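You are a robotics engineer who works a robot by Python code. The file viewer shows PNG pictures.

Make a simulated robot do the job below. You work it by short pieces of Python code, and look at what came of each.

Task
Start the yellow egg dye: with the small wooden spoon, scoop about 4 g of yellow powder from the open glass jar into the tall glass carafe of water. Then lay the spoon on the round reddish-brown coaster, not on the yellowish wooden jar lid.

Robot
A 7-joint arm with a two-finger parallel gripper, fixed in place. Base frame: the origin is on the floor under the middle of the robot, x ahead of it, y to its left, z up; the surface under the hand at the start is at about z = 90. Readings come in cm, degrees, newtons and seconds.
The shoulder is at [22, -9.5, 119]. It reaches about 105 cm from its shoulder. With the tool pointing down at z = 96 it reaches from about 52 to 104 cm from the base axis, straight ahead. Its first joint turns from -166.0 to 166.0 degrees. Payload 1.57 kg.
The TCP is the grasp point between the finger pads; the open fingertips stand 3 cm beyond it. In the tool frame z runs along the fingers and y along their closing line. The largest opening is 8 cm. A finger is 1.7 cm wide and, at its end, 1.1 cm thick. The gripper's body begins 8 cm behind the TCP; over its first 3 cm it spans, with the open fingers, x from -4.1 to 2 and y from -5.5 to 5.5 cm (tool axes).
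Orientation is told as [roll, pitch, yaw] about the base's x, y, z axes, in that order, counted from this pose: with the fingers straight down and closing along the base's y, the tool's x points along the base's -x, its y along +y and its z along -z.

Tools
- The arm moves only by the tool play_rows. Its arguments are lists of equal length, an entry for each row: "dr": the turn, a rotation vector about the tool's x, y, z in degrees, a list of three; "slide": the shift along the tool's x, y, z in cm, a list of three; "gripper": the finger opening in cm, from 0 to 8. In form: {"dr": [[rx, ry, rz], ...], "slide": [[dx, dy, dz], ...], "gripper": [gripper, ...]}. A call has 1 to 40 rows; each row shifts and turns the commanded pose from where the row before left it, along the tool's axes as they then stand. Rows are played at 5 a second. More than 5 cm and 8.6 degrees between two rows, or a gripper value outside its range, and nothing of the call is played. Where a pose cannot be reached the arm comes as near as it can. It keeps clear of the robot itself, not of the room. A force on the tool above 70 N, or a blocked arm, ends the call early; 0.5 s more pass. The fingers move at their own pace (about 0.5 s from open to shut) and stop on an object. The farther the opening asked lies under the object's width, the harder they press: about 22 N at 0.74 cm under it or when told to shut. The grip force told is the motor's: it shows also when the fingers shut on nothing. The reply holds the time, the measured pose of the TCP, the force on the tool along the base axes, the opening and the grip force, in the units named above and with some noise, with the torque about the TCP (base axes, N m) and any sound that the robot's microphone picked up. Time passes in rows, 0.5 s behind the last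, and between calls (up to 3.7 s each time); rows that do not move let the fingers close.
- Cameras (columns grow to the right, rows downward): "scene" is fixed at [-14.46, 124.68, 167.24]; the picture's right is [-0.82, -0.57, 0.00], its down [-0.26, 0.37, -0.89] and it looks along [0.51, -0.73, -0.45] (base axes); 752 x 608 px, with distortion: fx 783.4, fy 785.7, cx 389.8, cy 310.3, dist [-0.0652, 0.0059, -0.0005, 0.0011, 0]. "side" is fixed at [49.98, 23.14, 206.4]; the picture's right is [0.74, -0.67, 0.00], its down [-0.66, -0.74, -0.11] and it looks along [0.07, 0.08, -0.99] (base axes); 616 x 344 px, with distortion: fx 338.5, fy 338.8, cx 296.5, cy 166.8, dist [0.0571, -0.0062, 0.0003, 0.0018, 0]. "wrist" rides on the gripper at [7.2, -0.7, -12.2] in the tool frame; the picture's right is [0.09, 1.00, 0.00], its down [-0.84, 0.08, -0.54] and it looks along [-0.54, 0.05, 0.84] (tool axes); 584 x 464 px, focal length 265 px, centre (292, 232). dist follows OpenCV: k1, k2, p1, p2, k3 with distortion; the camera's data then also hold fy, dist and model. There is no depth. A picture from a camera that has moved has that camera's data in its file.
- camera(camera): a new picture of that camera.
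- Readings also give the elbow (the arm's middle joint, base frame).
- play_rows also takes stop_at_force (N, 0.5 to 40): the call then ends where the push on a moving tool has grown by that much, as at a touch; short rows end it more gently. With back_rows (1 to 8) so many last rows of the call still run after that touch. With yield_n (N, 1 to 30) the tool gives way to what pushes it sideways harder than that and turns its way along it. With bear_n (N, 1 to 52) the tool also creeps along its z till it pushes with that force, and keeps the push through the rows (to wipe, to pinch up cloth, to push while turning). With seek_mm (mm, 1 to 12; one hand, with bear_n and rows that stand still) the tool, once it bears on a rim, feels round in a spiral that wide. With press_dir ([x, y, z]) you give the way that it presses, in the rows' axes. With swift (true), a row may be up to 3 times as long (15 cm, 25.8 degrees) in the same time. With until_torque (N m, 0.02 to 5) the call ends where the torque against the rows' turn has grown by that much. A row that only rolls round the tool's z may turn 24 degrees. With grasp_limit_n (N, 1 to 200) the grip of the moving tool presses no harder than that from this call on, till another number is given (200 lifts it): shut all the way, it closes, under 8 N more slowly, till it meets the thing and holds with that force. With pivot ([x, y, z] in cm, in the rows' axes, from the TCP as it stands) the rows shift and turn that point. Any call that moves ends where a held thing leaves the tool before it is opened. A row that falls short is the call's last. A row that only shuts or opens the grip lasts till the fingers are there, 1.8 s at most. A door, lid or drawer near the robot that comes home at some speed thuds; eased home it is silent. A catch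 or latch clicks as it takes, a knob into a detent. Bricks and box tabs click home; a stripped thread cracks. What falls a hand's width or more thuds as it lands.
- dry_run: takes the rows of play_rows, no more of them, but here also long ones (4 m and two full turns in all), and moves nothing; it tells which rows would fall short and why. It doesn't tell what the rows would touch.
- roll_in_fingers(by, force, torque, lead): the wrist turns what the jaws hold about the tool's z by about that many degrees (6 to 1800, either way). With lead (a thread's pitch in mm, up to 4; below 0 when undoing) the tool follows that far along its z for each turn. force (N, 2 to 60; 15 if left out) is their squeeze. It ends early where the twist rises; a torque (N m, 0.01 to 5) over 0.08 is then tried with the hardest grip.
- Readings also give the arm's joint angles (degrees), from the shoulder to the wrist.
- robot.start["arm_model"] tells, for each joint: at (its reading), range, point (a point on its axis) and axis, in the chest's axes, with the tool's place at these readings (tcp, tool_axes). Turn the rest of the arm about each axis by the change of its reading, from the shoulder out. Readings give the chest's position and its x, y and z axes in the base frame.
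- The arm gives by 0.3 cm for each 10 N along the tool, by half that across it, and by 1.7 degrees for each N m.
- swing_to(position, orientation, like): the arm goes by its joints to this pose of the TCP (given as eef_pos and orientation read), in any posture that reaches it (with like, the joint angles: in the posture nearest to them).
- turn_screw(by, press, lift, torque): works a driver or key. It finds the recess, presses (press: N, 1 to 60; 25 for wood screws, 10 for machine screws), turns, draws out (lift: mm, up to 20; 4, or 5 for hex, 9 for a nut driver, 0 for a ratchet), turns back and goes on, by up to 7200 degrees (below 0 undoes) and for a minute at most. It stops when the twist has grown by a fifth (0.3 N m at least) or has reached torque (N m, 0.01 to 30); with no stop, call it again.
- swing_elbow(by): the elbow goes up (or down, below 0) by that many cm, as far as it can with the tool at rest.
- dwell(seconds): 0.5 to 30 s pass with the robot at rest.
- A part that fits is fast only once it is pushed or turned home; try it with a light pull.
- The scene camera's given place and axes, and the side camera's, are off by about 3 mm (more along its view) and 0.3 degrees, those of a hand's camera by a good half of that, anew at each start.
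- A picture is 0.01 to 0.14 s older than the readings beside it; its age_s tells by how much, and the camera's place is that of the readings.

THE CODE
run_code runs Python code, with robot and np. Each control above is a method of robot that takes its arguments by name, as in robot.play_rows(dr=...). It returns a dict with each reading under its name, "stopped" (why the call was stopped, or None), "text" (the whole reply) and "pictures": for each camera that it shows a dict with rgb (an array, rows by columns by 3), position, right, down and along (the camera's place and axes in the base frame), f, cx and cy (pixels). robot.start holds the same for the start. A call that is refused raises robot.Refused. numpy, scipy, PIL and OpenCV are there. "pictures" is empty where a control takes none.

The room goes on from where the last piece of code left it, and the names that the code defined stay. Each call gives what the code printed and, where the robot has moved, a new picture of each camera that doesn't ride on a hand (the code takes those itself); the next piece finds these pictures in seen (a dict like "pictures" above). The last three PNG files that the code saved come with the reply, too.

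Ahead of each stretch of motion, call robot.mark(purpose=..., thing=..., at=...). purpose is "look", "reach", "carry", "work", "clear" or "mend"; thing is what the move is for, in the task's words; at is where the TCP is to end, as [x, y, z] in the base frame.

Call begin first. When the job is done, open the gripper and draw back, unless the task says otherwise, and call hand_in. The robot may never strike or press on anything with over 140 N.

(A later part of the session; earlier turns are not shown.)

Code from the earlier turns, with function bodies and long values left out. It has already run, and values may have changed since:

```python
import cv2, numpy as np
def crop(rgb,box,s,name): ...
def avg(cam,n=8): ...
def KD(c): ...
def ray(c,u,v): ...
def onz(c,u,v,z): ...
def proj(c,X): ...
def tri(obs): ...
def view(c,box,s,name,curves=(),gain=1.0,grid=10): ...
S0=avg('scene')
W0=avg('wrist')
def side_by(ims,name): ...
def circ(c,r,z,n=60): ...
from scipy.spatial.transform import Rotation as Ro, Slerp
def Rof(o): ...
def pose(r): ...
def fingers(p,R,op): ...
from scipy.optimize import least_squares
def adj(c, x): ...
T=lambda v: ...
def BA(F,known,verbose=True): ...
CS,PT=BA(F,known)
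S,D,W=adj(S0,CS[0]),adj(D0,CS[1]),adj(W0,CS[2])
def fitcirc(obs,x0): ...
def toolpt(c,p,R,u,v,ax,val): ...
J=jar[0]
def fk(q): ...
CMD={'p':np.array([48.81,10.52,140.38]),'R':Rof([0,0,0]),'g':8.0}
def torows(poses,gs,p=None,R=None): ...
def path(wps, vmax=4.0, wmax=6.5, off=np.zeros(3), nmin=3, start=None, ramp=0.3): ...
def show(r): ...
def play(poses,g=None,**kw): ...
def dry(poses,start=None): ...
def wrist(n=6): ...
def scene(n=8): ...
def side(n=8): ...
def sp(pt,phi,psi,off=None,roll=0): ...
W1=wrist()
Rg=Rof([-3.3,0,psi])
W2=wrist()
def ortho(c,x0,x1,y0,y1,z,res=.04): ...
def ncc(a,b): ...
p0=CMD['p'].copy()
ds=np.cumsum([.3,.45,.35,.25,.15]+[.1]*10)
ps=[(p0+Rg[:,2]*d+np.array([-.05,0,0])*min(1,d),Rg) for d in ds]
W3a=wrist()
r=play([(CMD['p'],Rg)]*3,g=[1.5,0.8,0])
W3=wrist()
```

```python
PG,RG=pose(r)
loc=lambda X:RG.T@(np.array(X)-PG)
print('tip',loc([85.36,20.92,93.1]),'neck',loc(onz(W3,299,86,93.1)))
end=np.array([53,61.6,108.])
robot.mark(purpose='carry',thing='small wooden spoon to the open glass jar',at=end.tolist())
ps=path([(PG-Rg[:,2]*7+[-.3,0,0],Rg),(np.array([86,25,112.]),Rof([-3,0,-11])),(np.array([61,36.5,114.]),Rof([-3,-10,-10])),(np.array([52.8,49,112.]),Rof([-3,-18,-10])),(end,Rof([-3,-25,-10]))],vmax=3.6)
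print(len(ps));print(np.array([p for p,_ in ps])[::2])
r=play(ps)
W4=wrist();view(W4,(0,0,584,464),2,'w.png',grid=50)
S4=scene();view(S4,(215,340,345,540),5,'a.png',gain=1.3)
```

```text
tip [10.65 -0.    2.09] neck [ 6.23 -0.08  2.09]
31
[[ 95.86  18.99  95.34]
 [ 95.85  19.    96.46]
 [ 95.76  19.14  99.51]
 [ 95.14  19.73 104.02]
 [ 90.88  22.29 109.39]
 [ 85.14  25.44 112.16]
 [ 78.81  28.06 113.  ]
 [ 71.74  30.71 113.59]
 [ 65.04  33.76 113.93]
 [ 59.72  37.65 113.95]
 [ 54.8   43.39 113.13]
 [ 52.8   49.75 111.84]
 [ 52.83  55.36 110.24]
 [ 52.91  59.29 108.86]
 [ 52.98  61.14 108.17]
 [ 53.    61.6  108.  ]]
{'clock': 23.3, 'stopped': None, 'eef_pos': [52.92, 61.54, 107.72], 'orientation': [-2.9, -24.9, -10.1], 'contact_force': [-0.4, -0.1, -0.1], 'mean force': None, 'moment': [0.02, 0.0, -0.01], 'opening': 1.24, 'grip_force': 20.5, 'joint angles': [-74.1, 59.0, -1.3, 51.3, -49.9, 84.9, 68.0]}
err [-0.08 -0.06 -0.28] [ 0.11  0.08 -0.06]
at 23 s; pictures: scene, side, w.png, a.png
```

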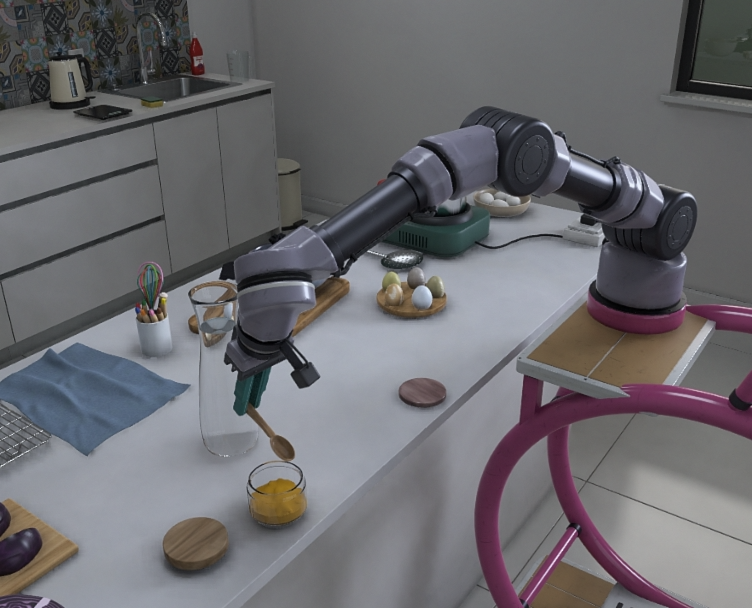

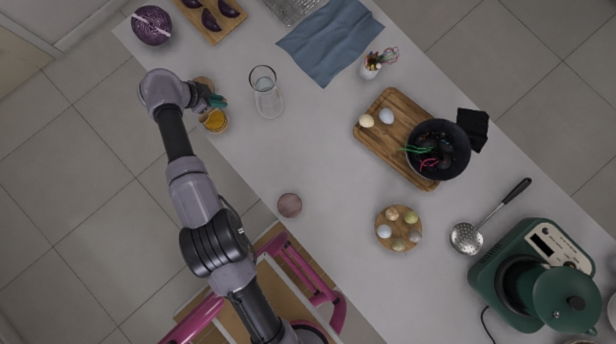

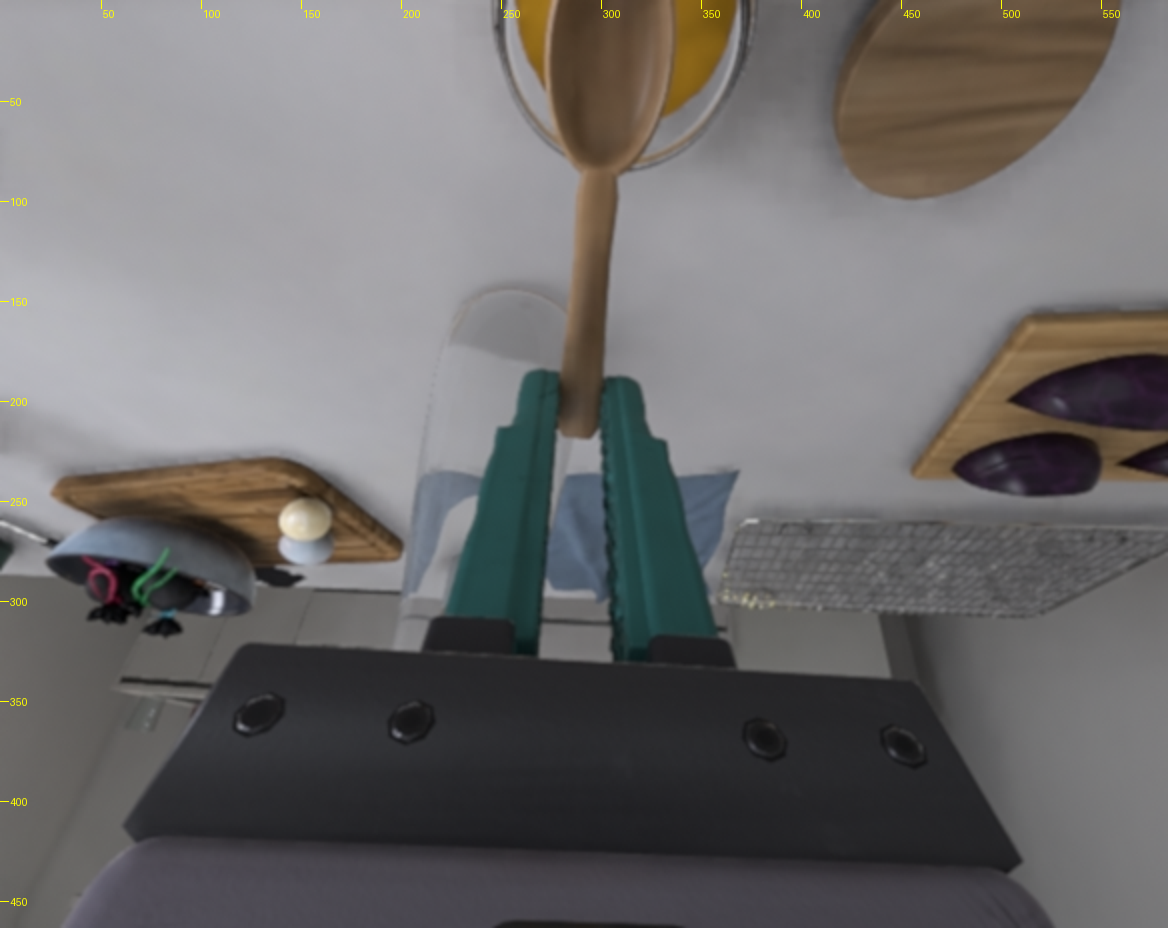

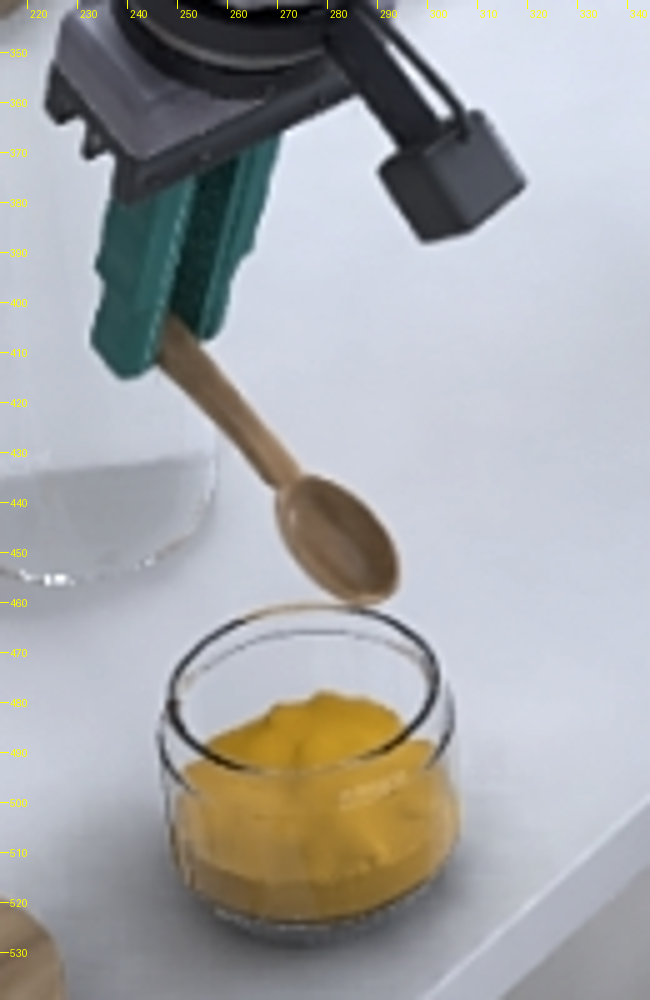

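```python
# camera-in-tool (nominal), to get the mean TCP pose from averaged wrist pictures
def cam_R(c): return np.array([c['right'],c['down'],c['along']]).T
L=[]
for c,(p_,R_) in [(W0,(np.array([48.81,10.52,140.38]),Rof([0,-.05,0]))),(W3['raw'],(PG,RG)),(W4['raw'],pose(r))]:
    L.append(R_.T@(c['position']-p_));print(L[-1],(R_.T@cam_R(c)).round(4).tolist())
CT=np.mean(L,0);CR=Ro.from_matrix([Rof([0,-.05,0]).T@cam_R(W0),RG.T@cam_R(W3['raw']),pose(r)[1].T@cam_R(W4['raw'])]).mean().as_matrix()
def tcp_of(Wc):
    c=Wc['raw'];R_=Ro.from_matrix(cam_R(c)@CR.T).as_matrix();return c['position']-R_@CT,R_
P4,R4=tcp_of(W4);print(P4)
t=np.linspace(0,2*np.pi,50);E=np.c_[8.42+2.23*np.cos(t),1.42*np.sin(t),2.09-.08*np.sin(t)]
cur=[(P4+E@R4.T,'red'),(fingers(P4,R4,1.3),'red'),(circ(J,J[3],J[2]),'cyan')]
view(S4,(225,390,315,500),10,'a.png',cur,gain=1.3)
view(W4,(230,0,390,110),7,'w.png',cur,gain=1.3)
```

```text
[  7.22  -0.78 -12.01] [[0.0922, -0.8376, -0.5386], [0.9958, 0.0766, 0.0513], [-0.0017, -0.541, 0.841]]
[  7.28  -0.71 -12.03] [[0.0939, -0.8358, -0.5412], [0.9956, 0.0802, 0.0487], [0.0027, -0.5433, 0.8395]]
[  7.25  -0.57 -12.31] [[0.094, -0.8365, -0.5397], [0.9956, 0.0786, 0.0516], [-0.0007, -0.5421, 0.8404]]
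[ 52.87  61.7  107.89]
at 23 s; pictures: a.png, w.png
```

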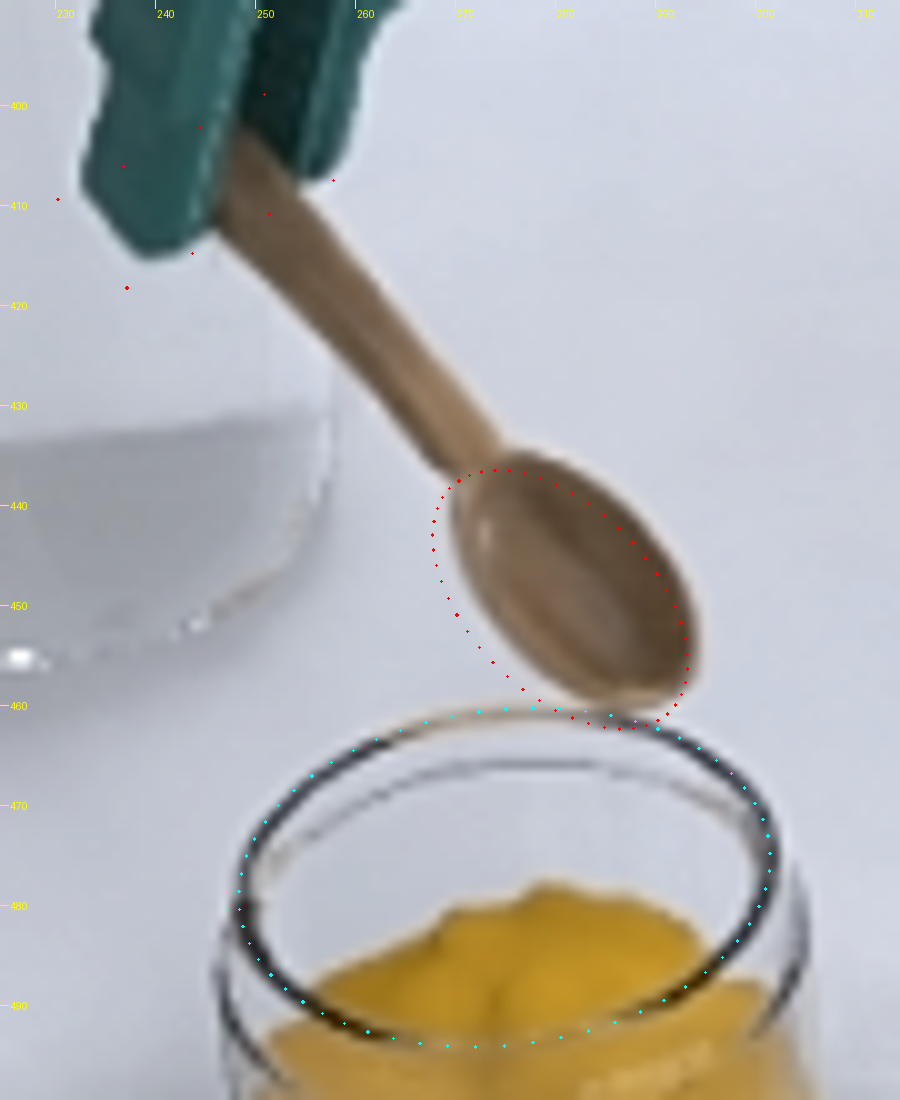

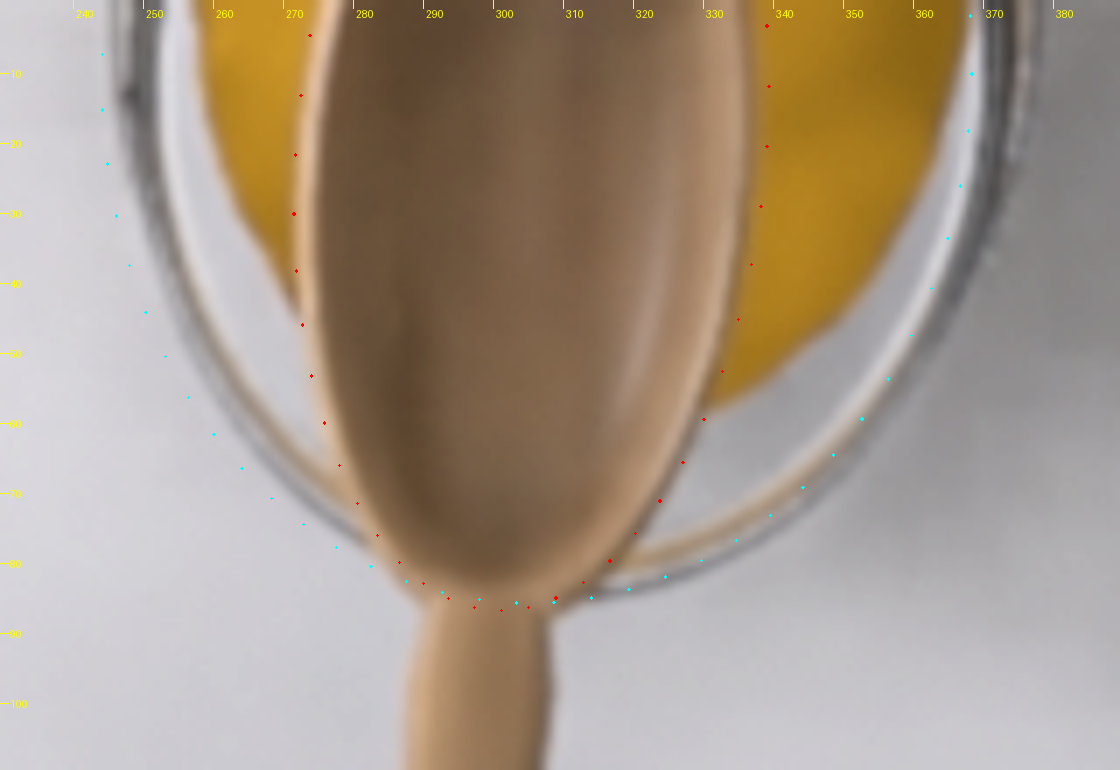

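```python
def wcam(p,R):
    c=dict(W0);c['position']=p+R@CT;c['right'],c['down'],c['along']=(R@CR).T;return adj(c,CS[2])
def ell(x,n=720):
    t=np.linspace(0,2*np.pi,n,endpoint=False);cx,cy,cz,a_,b_,sx,sy=x
    return np.c_[cx+a_*np.cos(t),cy+b_*np.sin(t),cz+sx*a_*np.cos(t)+sy*b_*np.sin(t)]
def sd(q,pts):
    cn=q.astype(np.float32).reshape(-1,1,2);out=[]
    for u,v in pts:
        d=np.hypot(q[:,0]-u,q[:,1]-v);i=d.argmin();tg=q[(i+1)%len(q)]-q[i-1];tg/=np.linalg.norm(tg)
        out.append(tg[0]*(v-q[i,1])-tg[1]*(u-q[i,0]))
    return np.array(out)
eS=[(269.4,440),(276,434.5),(284,437.5),(291,445),(294.4,454),(292.5,459),(287,460.5),(279,457),(272.5,449.5)]
eW=[(274,2),(271.5,30),(274,55),(282,76),(299,87),(318,79),(329,58),(336.7,18),(336,2)]
jW=[(250,10),(253.5,35),(263,56),(276,72),(322,82),(345,69),(362,48),(372,10)]
fS=[([.85,.66,3],245,413),([.85,-.66,3],252.3,408.7)]
def res(x):
    p=CMD['p']+x[7:10];R=CMD['R'];X=p+ell(x[:7])@R.T;wc=wcam(p,R)
    Jc=J[:3]+x[10:13]
    return np.r_[sd(proj(S4,X),eS)/.4,sd(proj(wc,X),eW)/.6,sd(proj(wc,circ(Jc,J[3],Jc[2],720)),jW)/1.,
      np.concatenate([(proj(S4,p+R@np.array(k))[0]-[u,v])/1. for k,u,v in fS]),(proj(S4,Jc)[0]-proj(S4,J[:3])[0]-[.2,0])/.2,x[7:10]/.12,x[10:13]/.2,(x[3]-2.22)/.05,(x[2]-2.05)/.15]
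s=least_squares(res,np.r_[8.42,0,2.09,2.23,1.42,0,-.05,np.zeros(6)]+1e-3,diff_step=None,x_scale=.1);print(s.x.round(3).tolist(),np.std(s.fun))
EL=s.x[:7];JC=J[:3]+s.x[10:13]-s.x[7:10];print('jar in commanded frame',JC)
p=CMD['p']+s.x[7:10];R=CMD['R']
# handle edges from the scene view: upper far edge (y=-w/2), lower near edge (y=+w/2)
for uv,y in [((254.5,408.5),-.55),((262,418),-.5),((270,428),-.42),((275,434),-.42),((246,412.5),.55),((254,420.5),.5),((262,429.5),.42),((269,437),.42)]:
    print(toolpt(S4,p,R,*uv,1,y))
view(S0,(245,295,290,325),22,'a.png',[(PG+ell(EL,40)@RG.T,'red')],gain=1.8)
```

```text
[8.381, -0.049, 2.171, 2.224, 1.386, 0.048, -0.083, -0.12, -0.176, 0.058, -0.005, -0.028, -0.035] 0.6082135769753981
jar in commanded frame [48.25 62.47 96.47]
[ 1.27 -0.55  2.28]
[ 3.13 -0.5   2.2 ]
[ 5.1  -0.42  2.05]
[ 6.26 -0.42  2.01]
[0.92 0.55 2.88]
[2.72 0.5  2.58]
[4.51 0.42 2.54]
[6.1  0.42 2.3 ]
at 23 s; pictures: a.png
```

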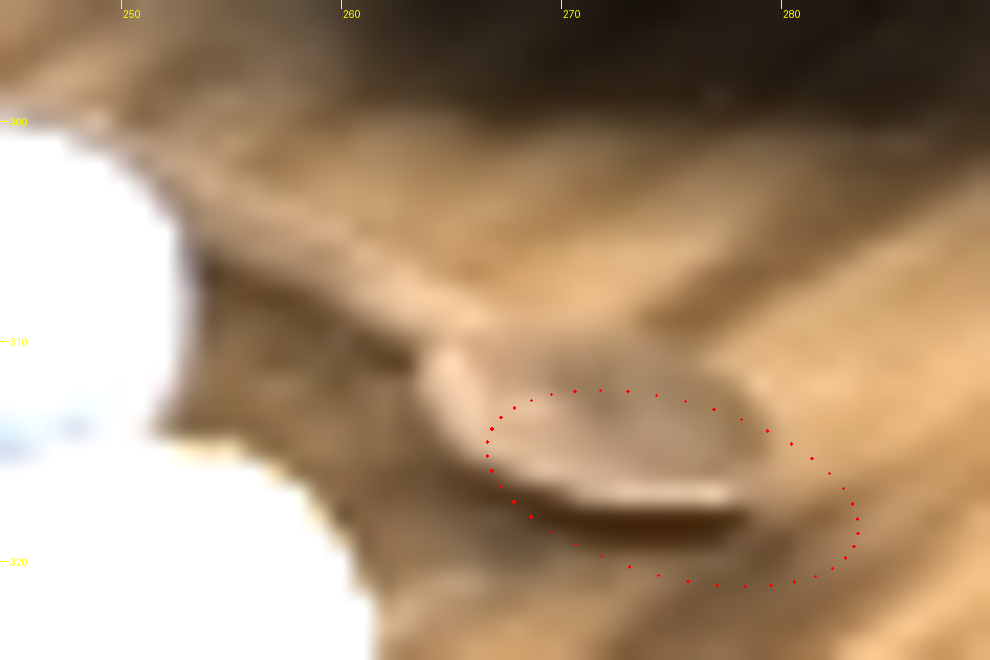

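```python
for z in (90.6,90.9,91.2,91.5):
    print(z,[np.hypot(*(onz(S,u,v,z)[:2]-J[:2])).round(2) for u,v in[(275,523.7),(260,521),(290,520.5),(253,516),(299,514.5)]],[np.hypot(*(onz(W,u,v,z)[:2]-J[:2])).round(2) for u,v in[(509,130),(512,119),(520,109),(530,103.5),(511,136)]])
TIP=np.array([10.6,-.05,2.18]);BC=np.array([8.38,-.05,2.15]);ROLL=-3.6;PSI=-10
def hv(psi): return np.array([-np.cos(np.radians(psi)),-np.sin(np.radians(psi)),0])
def jw(u,z,phi,psi=None,v=0):
    psi=PSI if psi is None else psi;h=hv(psi);n=np.cross(h,[0,0,1])
    return (np.array([JC[0],JC[1],z])+u*h+v*n,Rof([ROLL,-phi,psi]))
# spoon and finger surface points, tool frame
pts=[]
for a_ in np.linspace(0,np.pi/2,7):
    for t_ in np.linspace(0,2*np.pi,32,endpoint=False):
        y=1.39*np.sin(t_)*np.cos(a_);pts.append([8.38+2.22*np.cos(t_)*np.cos(a_),y-.05,2.13-.06*y+.95*np.sin(a_)])
for x in np.arange(-1,6.3,.1):
    for sy in(-1,1): pts.append([x,sy*np.interp(x,[0,5],[.65,.45]),np.interp(x,[0,1,6.2],[3,2.95,2.45])])
for x in np.linspace(-.85,.85,7):
    for y in np.linspace(-1.7,1.7,11):
        for z in(3,2.5,2,1,0): pts.append([x,y,z])
SP=np.array(pts)
def clear(p,R):
    X=p+SP@R.T;rr=np.hypot(X[:,0]-JC[0],X[:,1]-JC[1])
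    dr=np.maximum(np.maximum(3.58-rr,rr-4.05),0);dz=np.maximum(X[:,2]-96.6,0)
    d=np.hypot(dr,dz);return d[:224].min().round(2),d[224:].min().round(2),X[:,2].min().round(2)
wpA=[jw(1.2,98.6,55),jw(-.6,94.2,68),jw(-.4,92,68),jw(1.2,91.55,56),jw(2.9,91.7,44.5)]
wpB=[jw(3.15,93.5,32.5),jw(3.1,95.2,21),jw(2.9,97.2,6),jw(2.5,98.8,-1)]
psA=path(wpA,vmax=.8,wmax=4.5,off=TIP,ramp=.15);psB=path(wpB,vmax=.6,wmax=3.5,off=TIP,start=psA[-1],ramp=.25)
for p_,R_ in psA+psB: print(p_+R_@TIP,np.degrees(np.arcsin(-R_[2,0])).round(1),*clear(p_,R_))
print(len(psA),len(psB));_=dry(psA+psB)
```

```text
90.6 [np.float64(2.95), np.float64(3.3), np.float64(3.04), np.float64(3.66), np.float64(3.32)] [np.float64(3.43), np.float64(3.33), np.float64(3.53), np.float64(3.68), np.float64(3.61)]
90.9 [np.float64(3.28), np.float64(3.5), np.float64(3.33), np.float64(3.73), np.float64(3.49)] [np.float64(3.6), np.float64(3.57), np.float64(3.73), np.float64(3.78), np.float64(3.69)]
91.2 [np.float64(3.62), np.float64(3.73), np.float64(3.63), np.float64(3.84), np.float64(3.68)] [np.float64(3.78), np.float64(3.81), np.float64(3.93), np.float64(3.89), np.float64(3.78)]
91.5 [np.float64(3.95), np.float64(3.97), np.float64(3.93), np.float64(3.97), np.float64(3.89)] [np.float64(3.97), np.float64(4.05), np.float64(4.14), np.float64(4.01), np.float64(3.89)]
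[ 44.45  62.94 101.53] 25.5 4.68 7.21 101.25
[ 44.61  62.93 101.42] 27.5 4.59 7.23 101.17
[ 44.93  62.91 101.18] 31.5 4.43 7.23 100.97
[ 45.33  62.87 100.82] 36.4 4.19 7.14 100.66
[ 45.73  62.83 100.42] 41.2 3.92 6.97 100.3
[46.11 62.79 99.97] 45.5 3.66 6.73 99.89
[46.47 62.75 99.49] 49.4 3.41 6.43 99.42
[46.82 62.71 98.99] 52.8 3.2 6.07 98.93
[47.15 62.67 98.45] 55.8 3.07 5.65 98.4
[47.52 62.61 97.84] 58.7 3.05 5.13 97.8
[47.9  62.54 97.16] 61.5 2.77 4.54 97.13
[48.27 62.48 96.42] 64.1 2.22 3.87 96.4
[48.57 62.42 95.65] 66.2 1.69 3.17 95.64
[48.77 62.38 94.88] 67.6 1.28 2.46 94.87
[48.84 62.37 94.12] 68.0 1.06 1.79 94.12
[48.8  62.37 93.23] 68.0 1.02 1.2 93.23
[48.72 62.39 92.38] 68.0 1.1 0.88 92.38
[48.59 62.41 91.94] 67.8 1.22 0.78 91.93
[48.11 62.49 91.71] 64.2 1.51 0.73 91.69
[47.41 62.62 91.57] 58.6 1.91 0.61 91.53
[46.77 62.73 91.55] 53.9 2.05 0.53 91.5
[46.17 62.84 91.58] 49.7 1.43 0.46 91.51
[45.68 62.92 91.64] 46.5 0.94 0.39 91.56
[45.44 62.96 91.69] 44.9 0.7 0.36 91.6
[45.39 62.97 91.7 ] 44.5 0.65 0.36 91.61
[45.38 62.97 91.73] 44.3 0.64 0.36 91.64
[45.35 62.98 91.86] 43.4 0.61 0.36 91.76
[45.3  62.99 92.14] 41.6 0.55 0.36 92.02
[45.22 63.   92.56] 38.8 0.48 0.36 92.42
[45.16 63.01 93.06] 35.5 0.42 0.38 92.88
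[45.14 63.02 93.56] 32.1 0.4 0.4 93.35
[45.15 63.02 94.06] 28.8 0.41 0.43 93.83
[45.17 63.01 94.56] 25.4 0.43 0.47 94.28
[45.19 63.01 95.04] 22.1 0.45 0.53 94.71
[45.21 63.01 95.51] 18.7 0.48 0.57 95.13
[45.24 63.   95.94] 15.2 0.52 0.58 95.49
[45.28 62.99 96.37] 11.7 0.56 0.6 95.84
[45.34 62.98 96.81] 8.4 0.67 0.66 96.2
[45.4  62.97 97.29] 5.5 0.94 0.81 96.59
[45.51 62.95 97.82] 2.9 1.36 1.03 97.03
[45.64 62.93 98.29] 0.9 1.77 1.27 97.43
[45.73 62.91 98.61] -0.3 2.06 1.45 97.62
[45.77 62.91 98.76] -0.9 2.2 1.54 97.66
[45.78 62.9  98.8 ] -1.0 2.24 1.57 97.67
25 19
every row is in reach
at 23 s; pictures: scene, side
```

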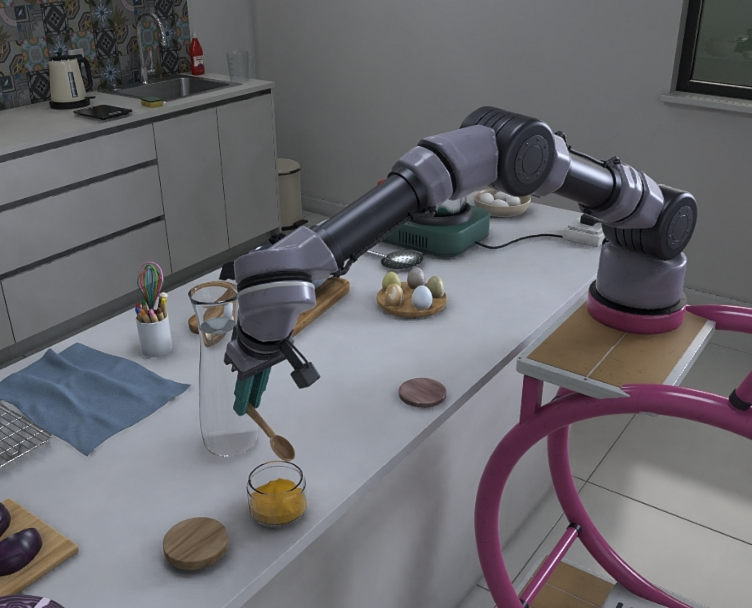

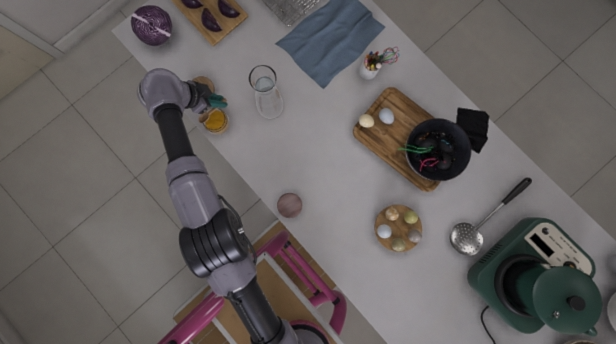

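```python
robot.mark(purpose='work',thing='scoop yellow powder from the open glass jar',at=psA[-1][0].tolist())
r=play(psA)
def look(n):
    Wc=wrist();Sc=scene();p,R=CMD['p']+s.x[7:10],CMD['R']
    cur=[(p+ell(EL,30)@R.T,'red'),(circ(J,J[3],J[2],30),'cyan')]
    view(Wc,(170,0,430,230),4,'w.png',gain=1.2)
    view(Sc,(215,420,335,540),8,'a.png',cur,gain=1.3);return Wc,Sc
W5,S5=look(5)
```

```text
{'clock': 28.8, 'stopped': None, 'eef_pos': [51.32, 62.19, 100.5], 'orientation': [-3.7, -44.3, -10.0], 'contact_force': [0.1, 0.1, 0.1], 'mean force': None, 'moment': [0.03, -0.04, 0.0], 'opening': 1.24, 'grip_force': 19.8, 'joint angles': [-83.3, 67.1, -9.0, 53.0, -62.6, 82.5, 84.4]}
err [-0.05  0.08 -0.18] [-0.04  0.21 -0.07]
at 31 s; pictures: scene, side, w.png, a.png
```

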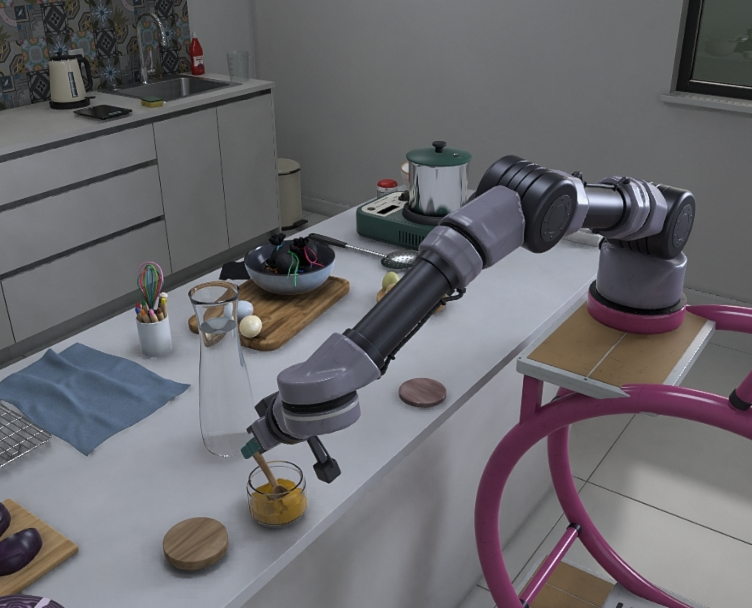

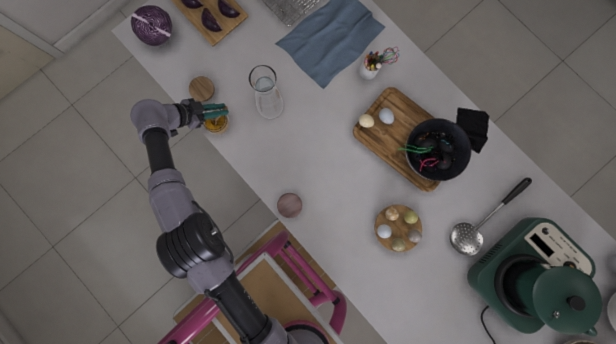

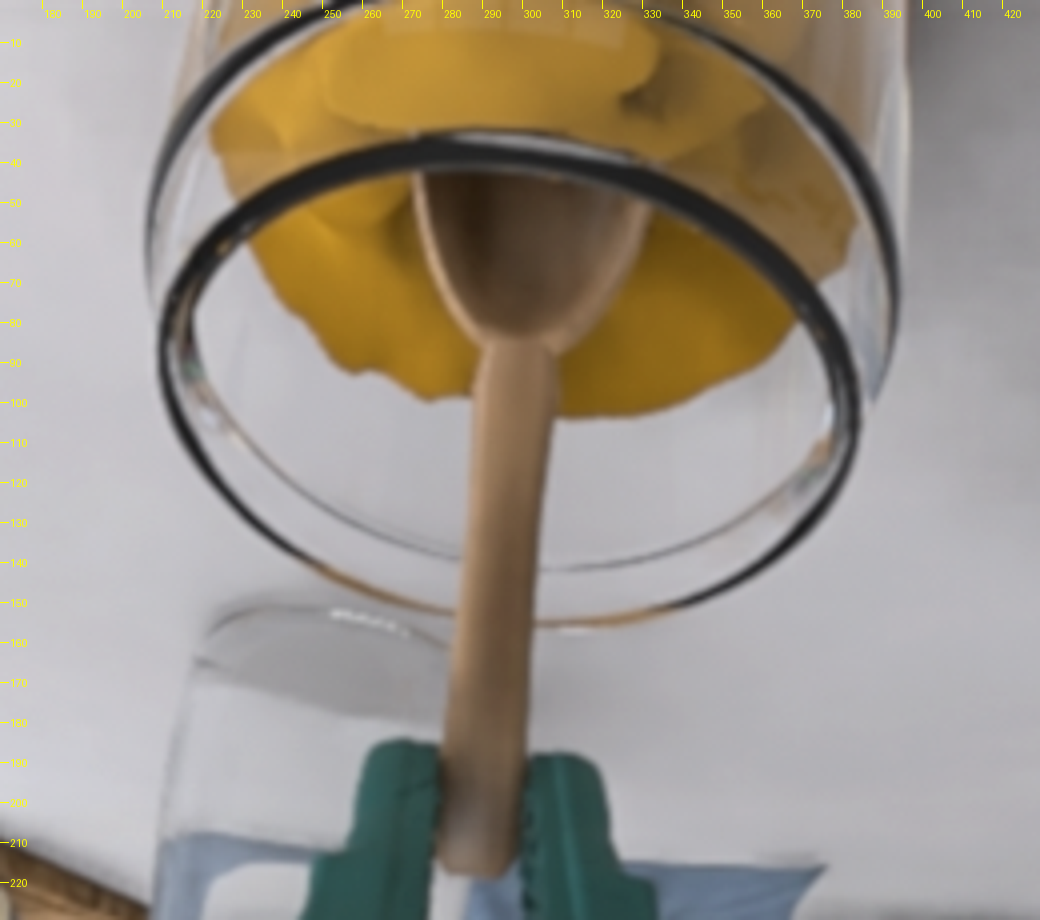

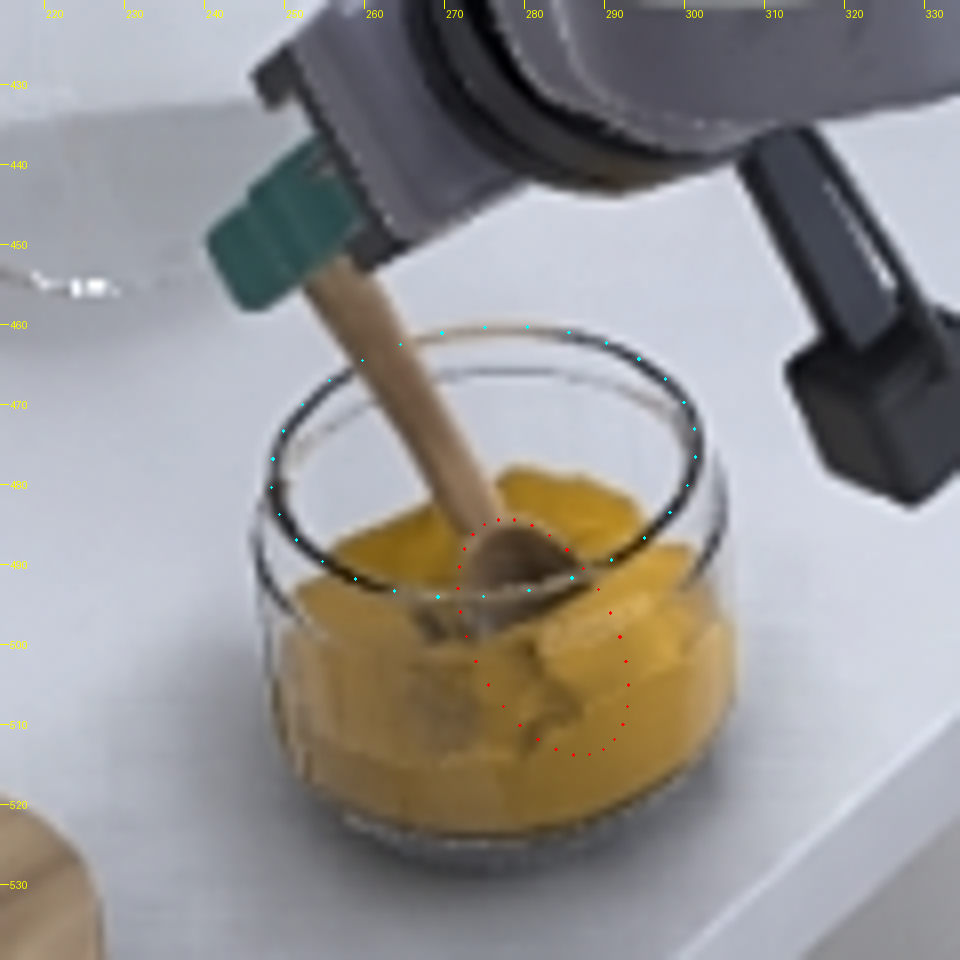

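```python
robot.mark(purpose='work',thing='scoop yellow powder from the open glass jar',at=psB[-1][0].tolist())
r=play(psB)
W6,S6=look(6)
D6=side();view(D6,(185,90,245,145),14,'b.png',gain=1.4)
```

```text
{'clock': 35.6, 'stopped': None, 'eef_pos': [56.25, 61.24, 100.5], 'orientation': [-3.6, 0.9, -10.1], 'contact_force': [-0.3, 0.2, -0.2], 'mean force': None, 'moment': [-0.02, 0.01, 0.0], 'opening': 1.24, 'grip_force': 20.1, 'joint angles': [-60.4, 69.0, 12.6, 38.9, -39.4, 91.4, 51.4]}
err [-0.04 -0.   -0.29] [-0.02 -0.1  -0.1 ]
at 36 s; pictures: scene, side, w.png, a.png, b.png
```

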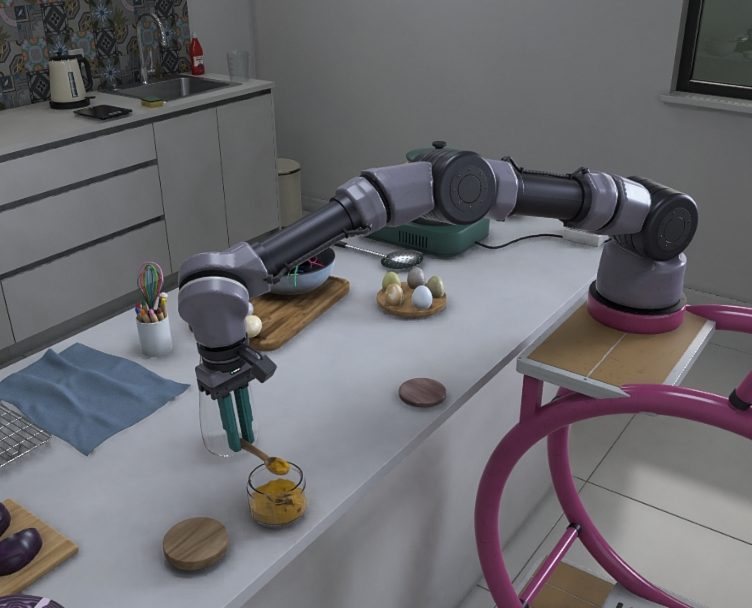

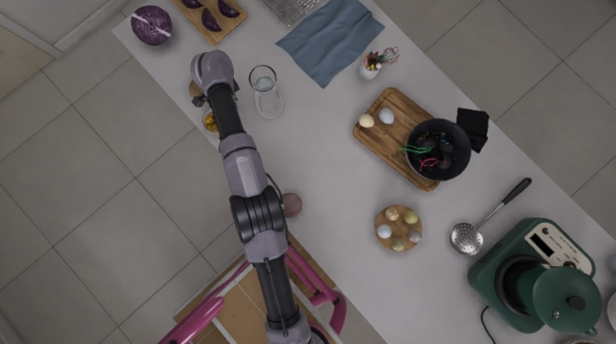

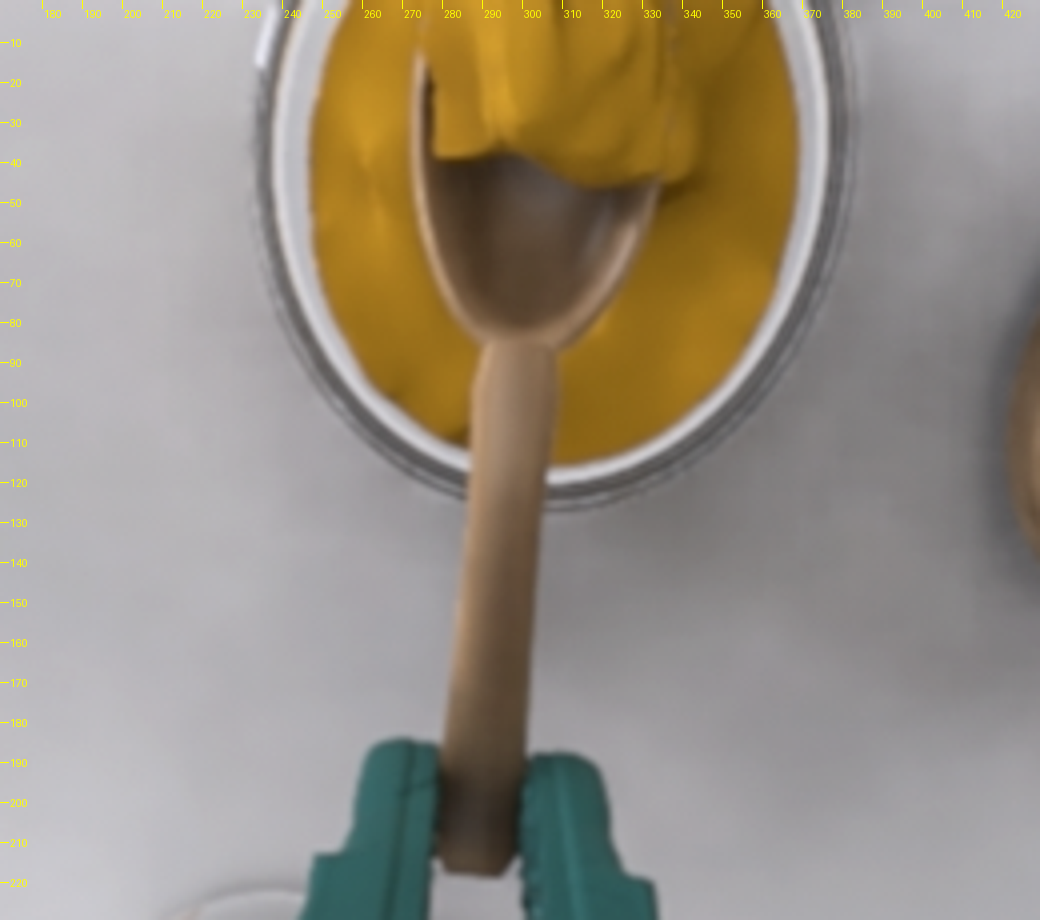

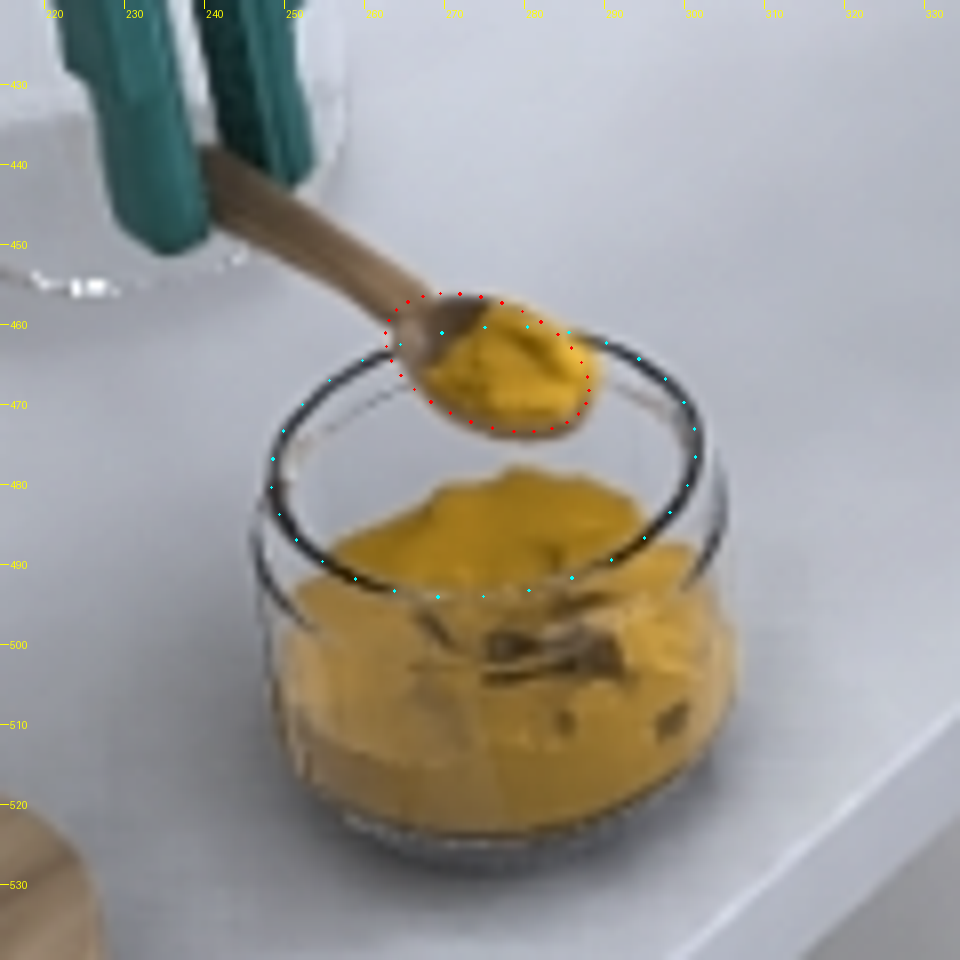

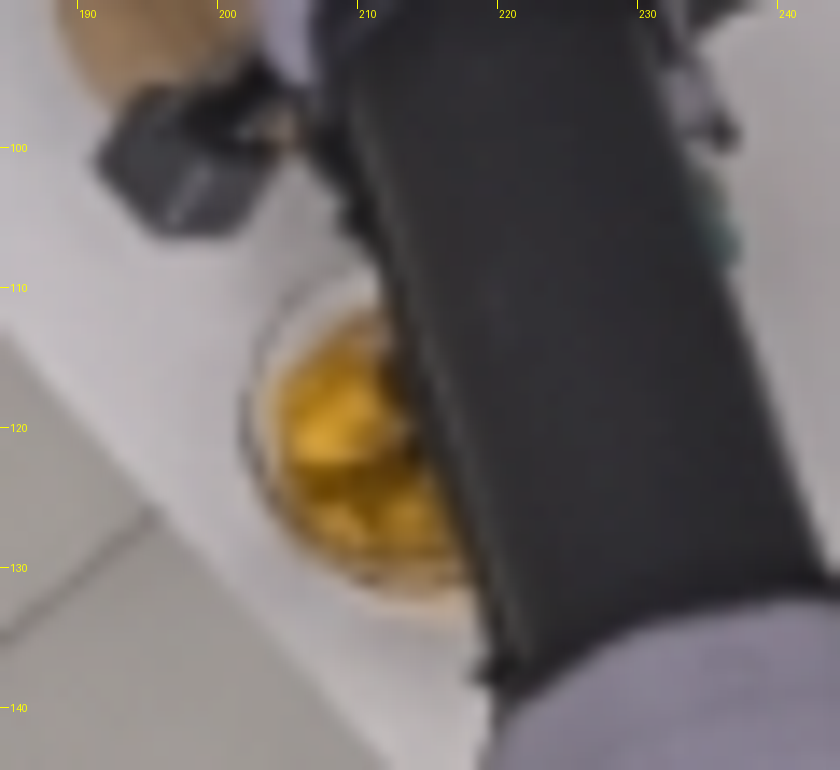

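```python
rr=robot.dwell(seconds=10);print(rr['mean force'],rr['moment'])
S6=scene(16);W6=wrist(10)
P6=CMD['p']+np.array([-.17,-.12,-.05]);R6=CMD['R']
E0=ell(EL,40)
ax=lambda hgt:np.array([[x,-.05,2.17-hgt] for x in np.arange(7.5,10.6,.5)])
cur=[(P6+E0@R6.T,'red'),(P6+ax(0)@R6.T,'blue'),(P6+ax(.5)@R6.T,'lime'),(P6+ax(1)@R6.T,'magenta')]
side_by([view(S6,(257,448,295,480),20,'a.png',cur,gain=1.3),view(S6,(257,448,295,480),20,'a.png',gain=1.3)],'a.png')
wc=wcam(P6,R6);wc['rgb']=W6['rgb']
view(wc,(255,0,355,95),10,'w.png',cur,gain=1.4)
```

```text
[0.05, -0.01, -0.11] [-0.03, 0.02, 0.0]
at 46 s; pictures: scene, side, a.png, w.png
```

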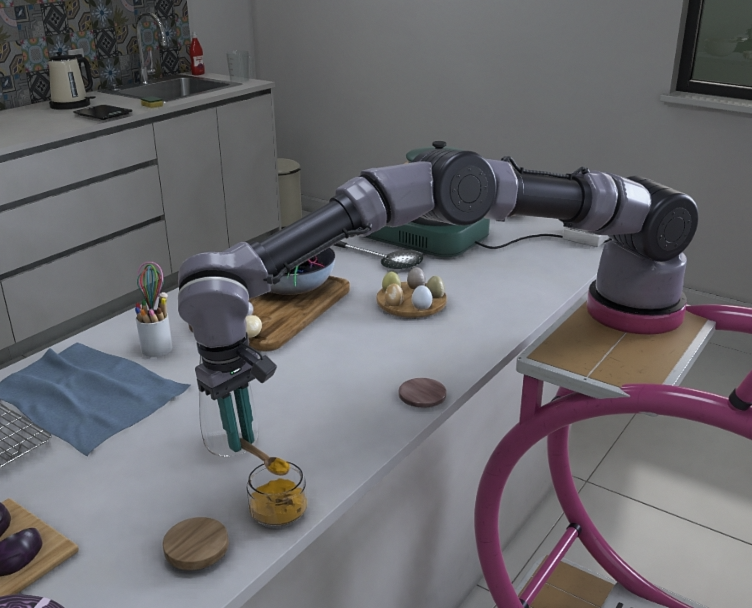

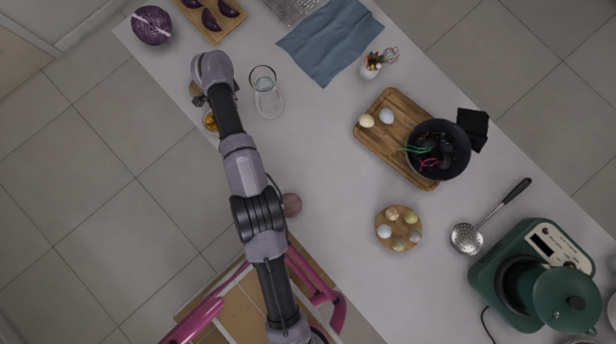

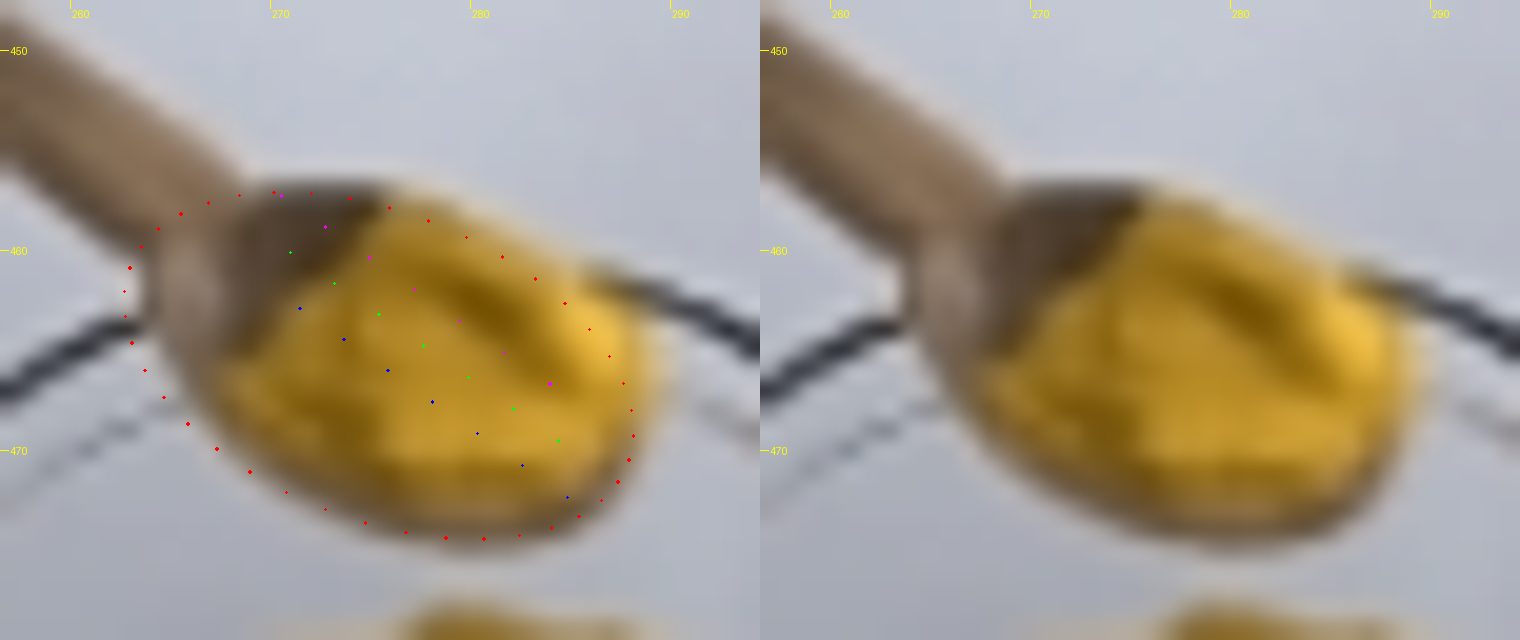

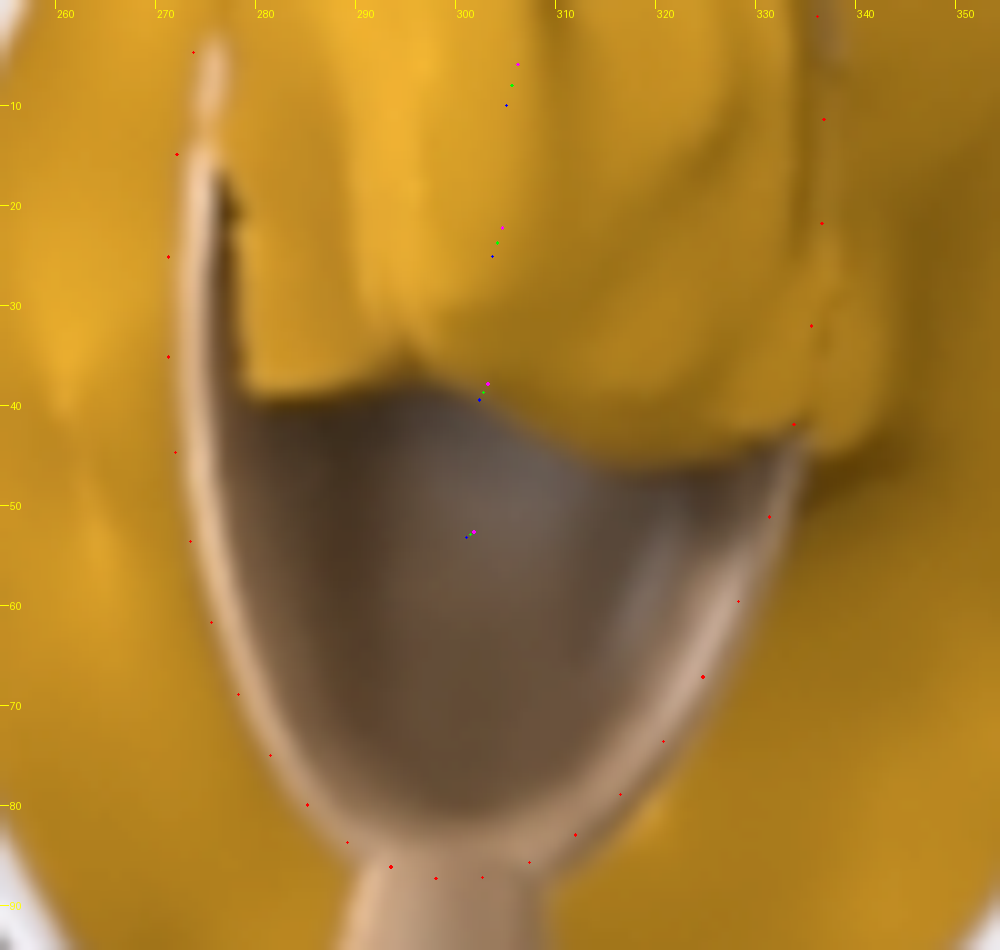

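```python
CC=np.array([65.68,54.6,117.4])
def lv(psi,roll=0,phi=-4): return Rof([ROLL+roll,-phi,psi])
def carry_path(endz=119.8):
    return path([(np.array([47.3,62,107]),lv(-24)),(np.array([51.5,60,118]),lv(-44)),(np.array([58,57.5,120.8]),lv(-54)),(np.array([CC[0],CC[1],endz]),lv(-60))],vmax=1.7,wmax=4,off=BC,ramp=.25)
HB=np.array([[x,y,z] for x in np.linspace(-4.1,2,5) for y in np.linspace(-5.5,5.5,9) for z in np.arange(-22,-7.9,2)])
def carclear(p,R):
    out=[]
    for Q in(SP,HB):
        X=p+Q@R.T;rr=np.hypot(X[:,0]-CC[0],X[:,1]-CC[1]);out.append(np.hypot(np.maximum(rr-np.interp(X[:,2],[90,100,110,117],[4.6,4.3,3.2,3.9]),0),np.maximum(X[:,2]-117.5,0)).min().round(1))
    return out
ps=carry_path();print(len(ps),np.min([carclear(*q) for q in ps],0),max(np.linalg.norm(p_-22.5*R_[:,2]-[22,-9.5,119]) for p_,R_ in ps))
d=dry(ps)
if 'every row is in reach' in d['text']:
    robot.mark(purpose='carry',thing='spoonful of yellow powder to the tall glass carafe',at=ps[-1][0].tolist())
    r=play(ps)
    W7=wrist();S7=scene();D7=side()
    cur=[(CMD['p']+ell(EL,30)@CMD['R'].T,'red'),(circ(CC,3.8,CC[2],40),'cyan')]
    wc=wcam(CMD['p'],CMD['R']);wc['rgb']=W7['rgb']
    view(wc,(170,0,430,230),4,'w.png',cur,gain=1.2);view(S7,(175,245,265,335),10,'a.png',cur,gain=1.3)
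```

```text
29 [0.9 2.1] 80.17192901192482
every row is in reach
{'clock': 52.1, 'stopped': None, 'eef_pos': [70.17, 47.24, 121.15], 'orientation': [-3.5, 4.2, -59.7], 'contact_force': [0.4, -0.3, -1.4], 'mean force': None, 'moment': [-0.03, 0.01, -0.01], 'opening': 1.23, 'grip_force': 20.0, 'joint angles': [-46.1, 50.9, 5.6, 44.7, -32.1, 104.5, 76.5]}
err [ 0.08 -0.08 -0.2 ] [0.22 0.01 0.29]
at 52 s; pictures: scene, side, w.png, a.png
```

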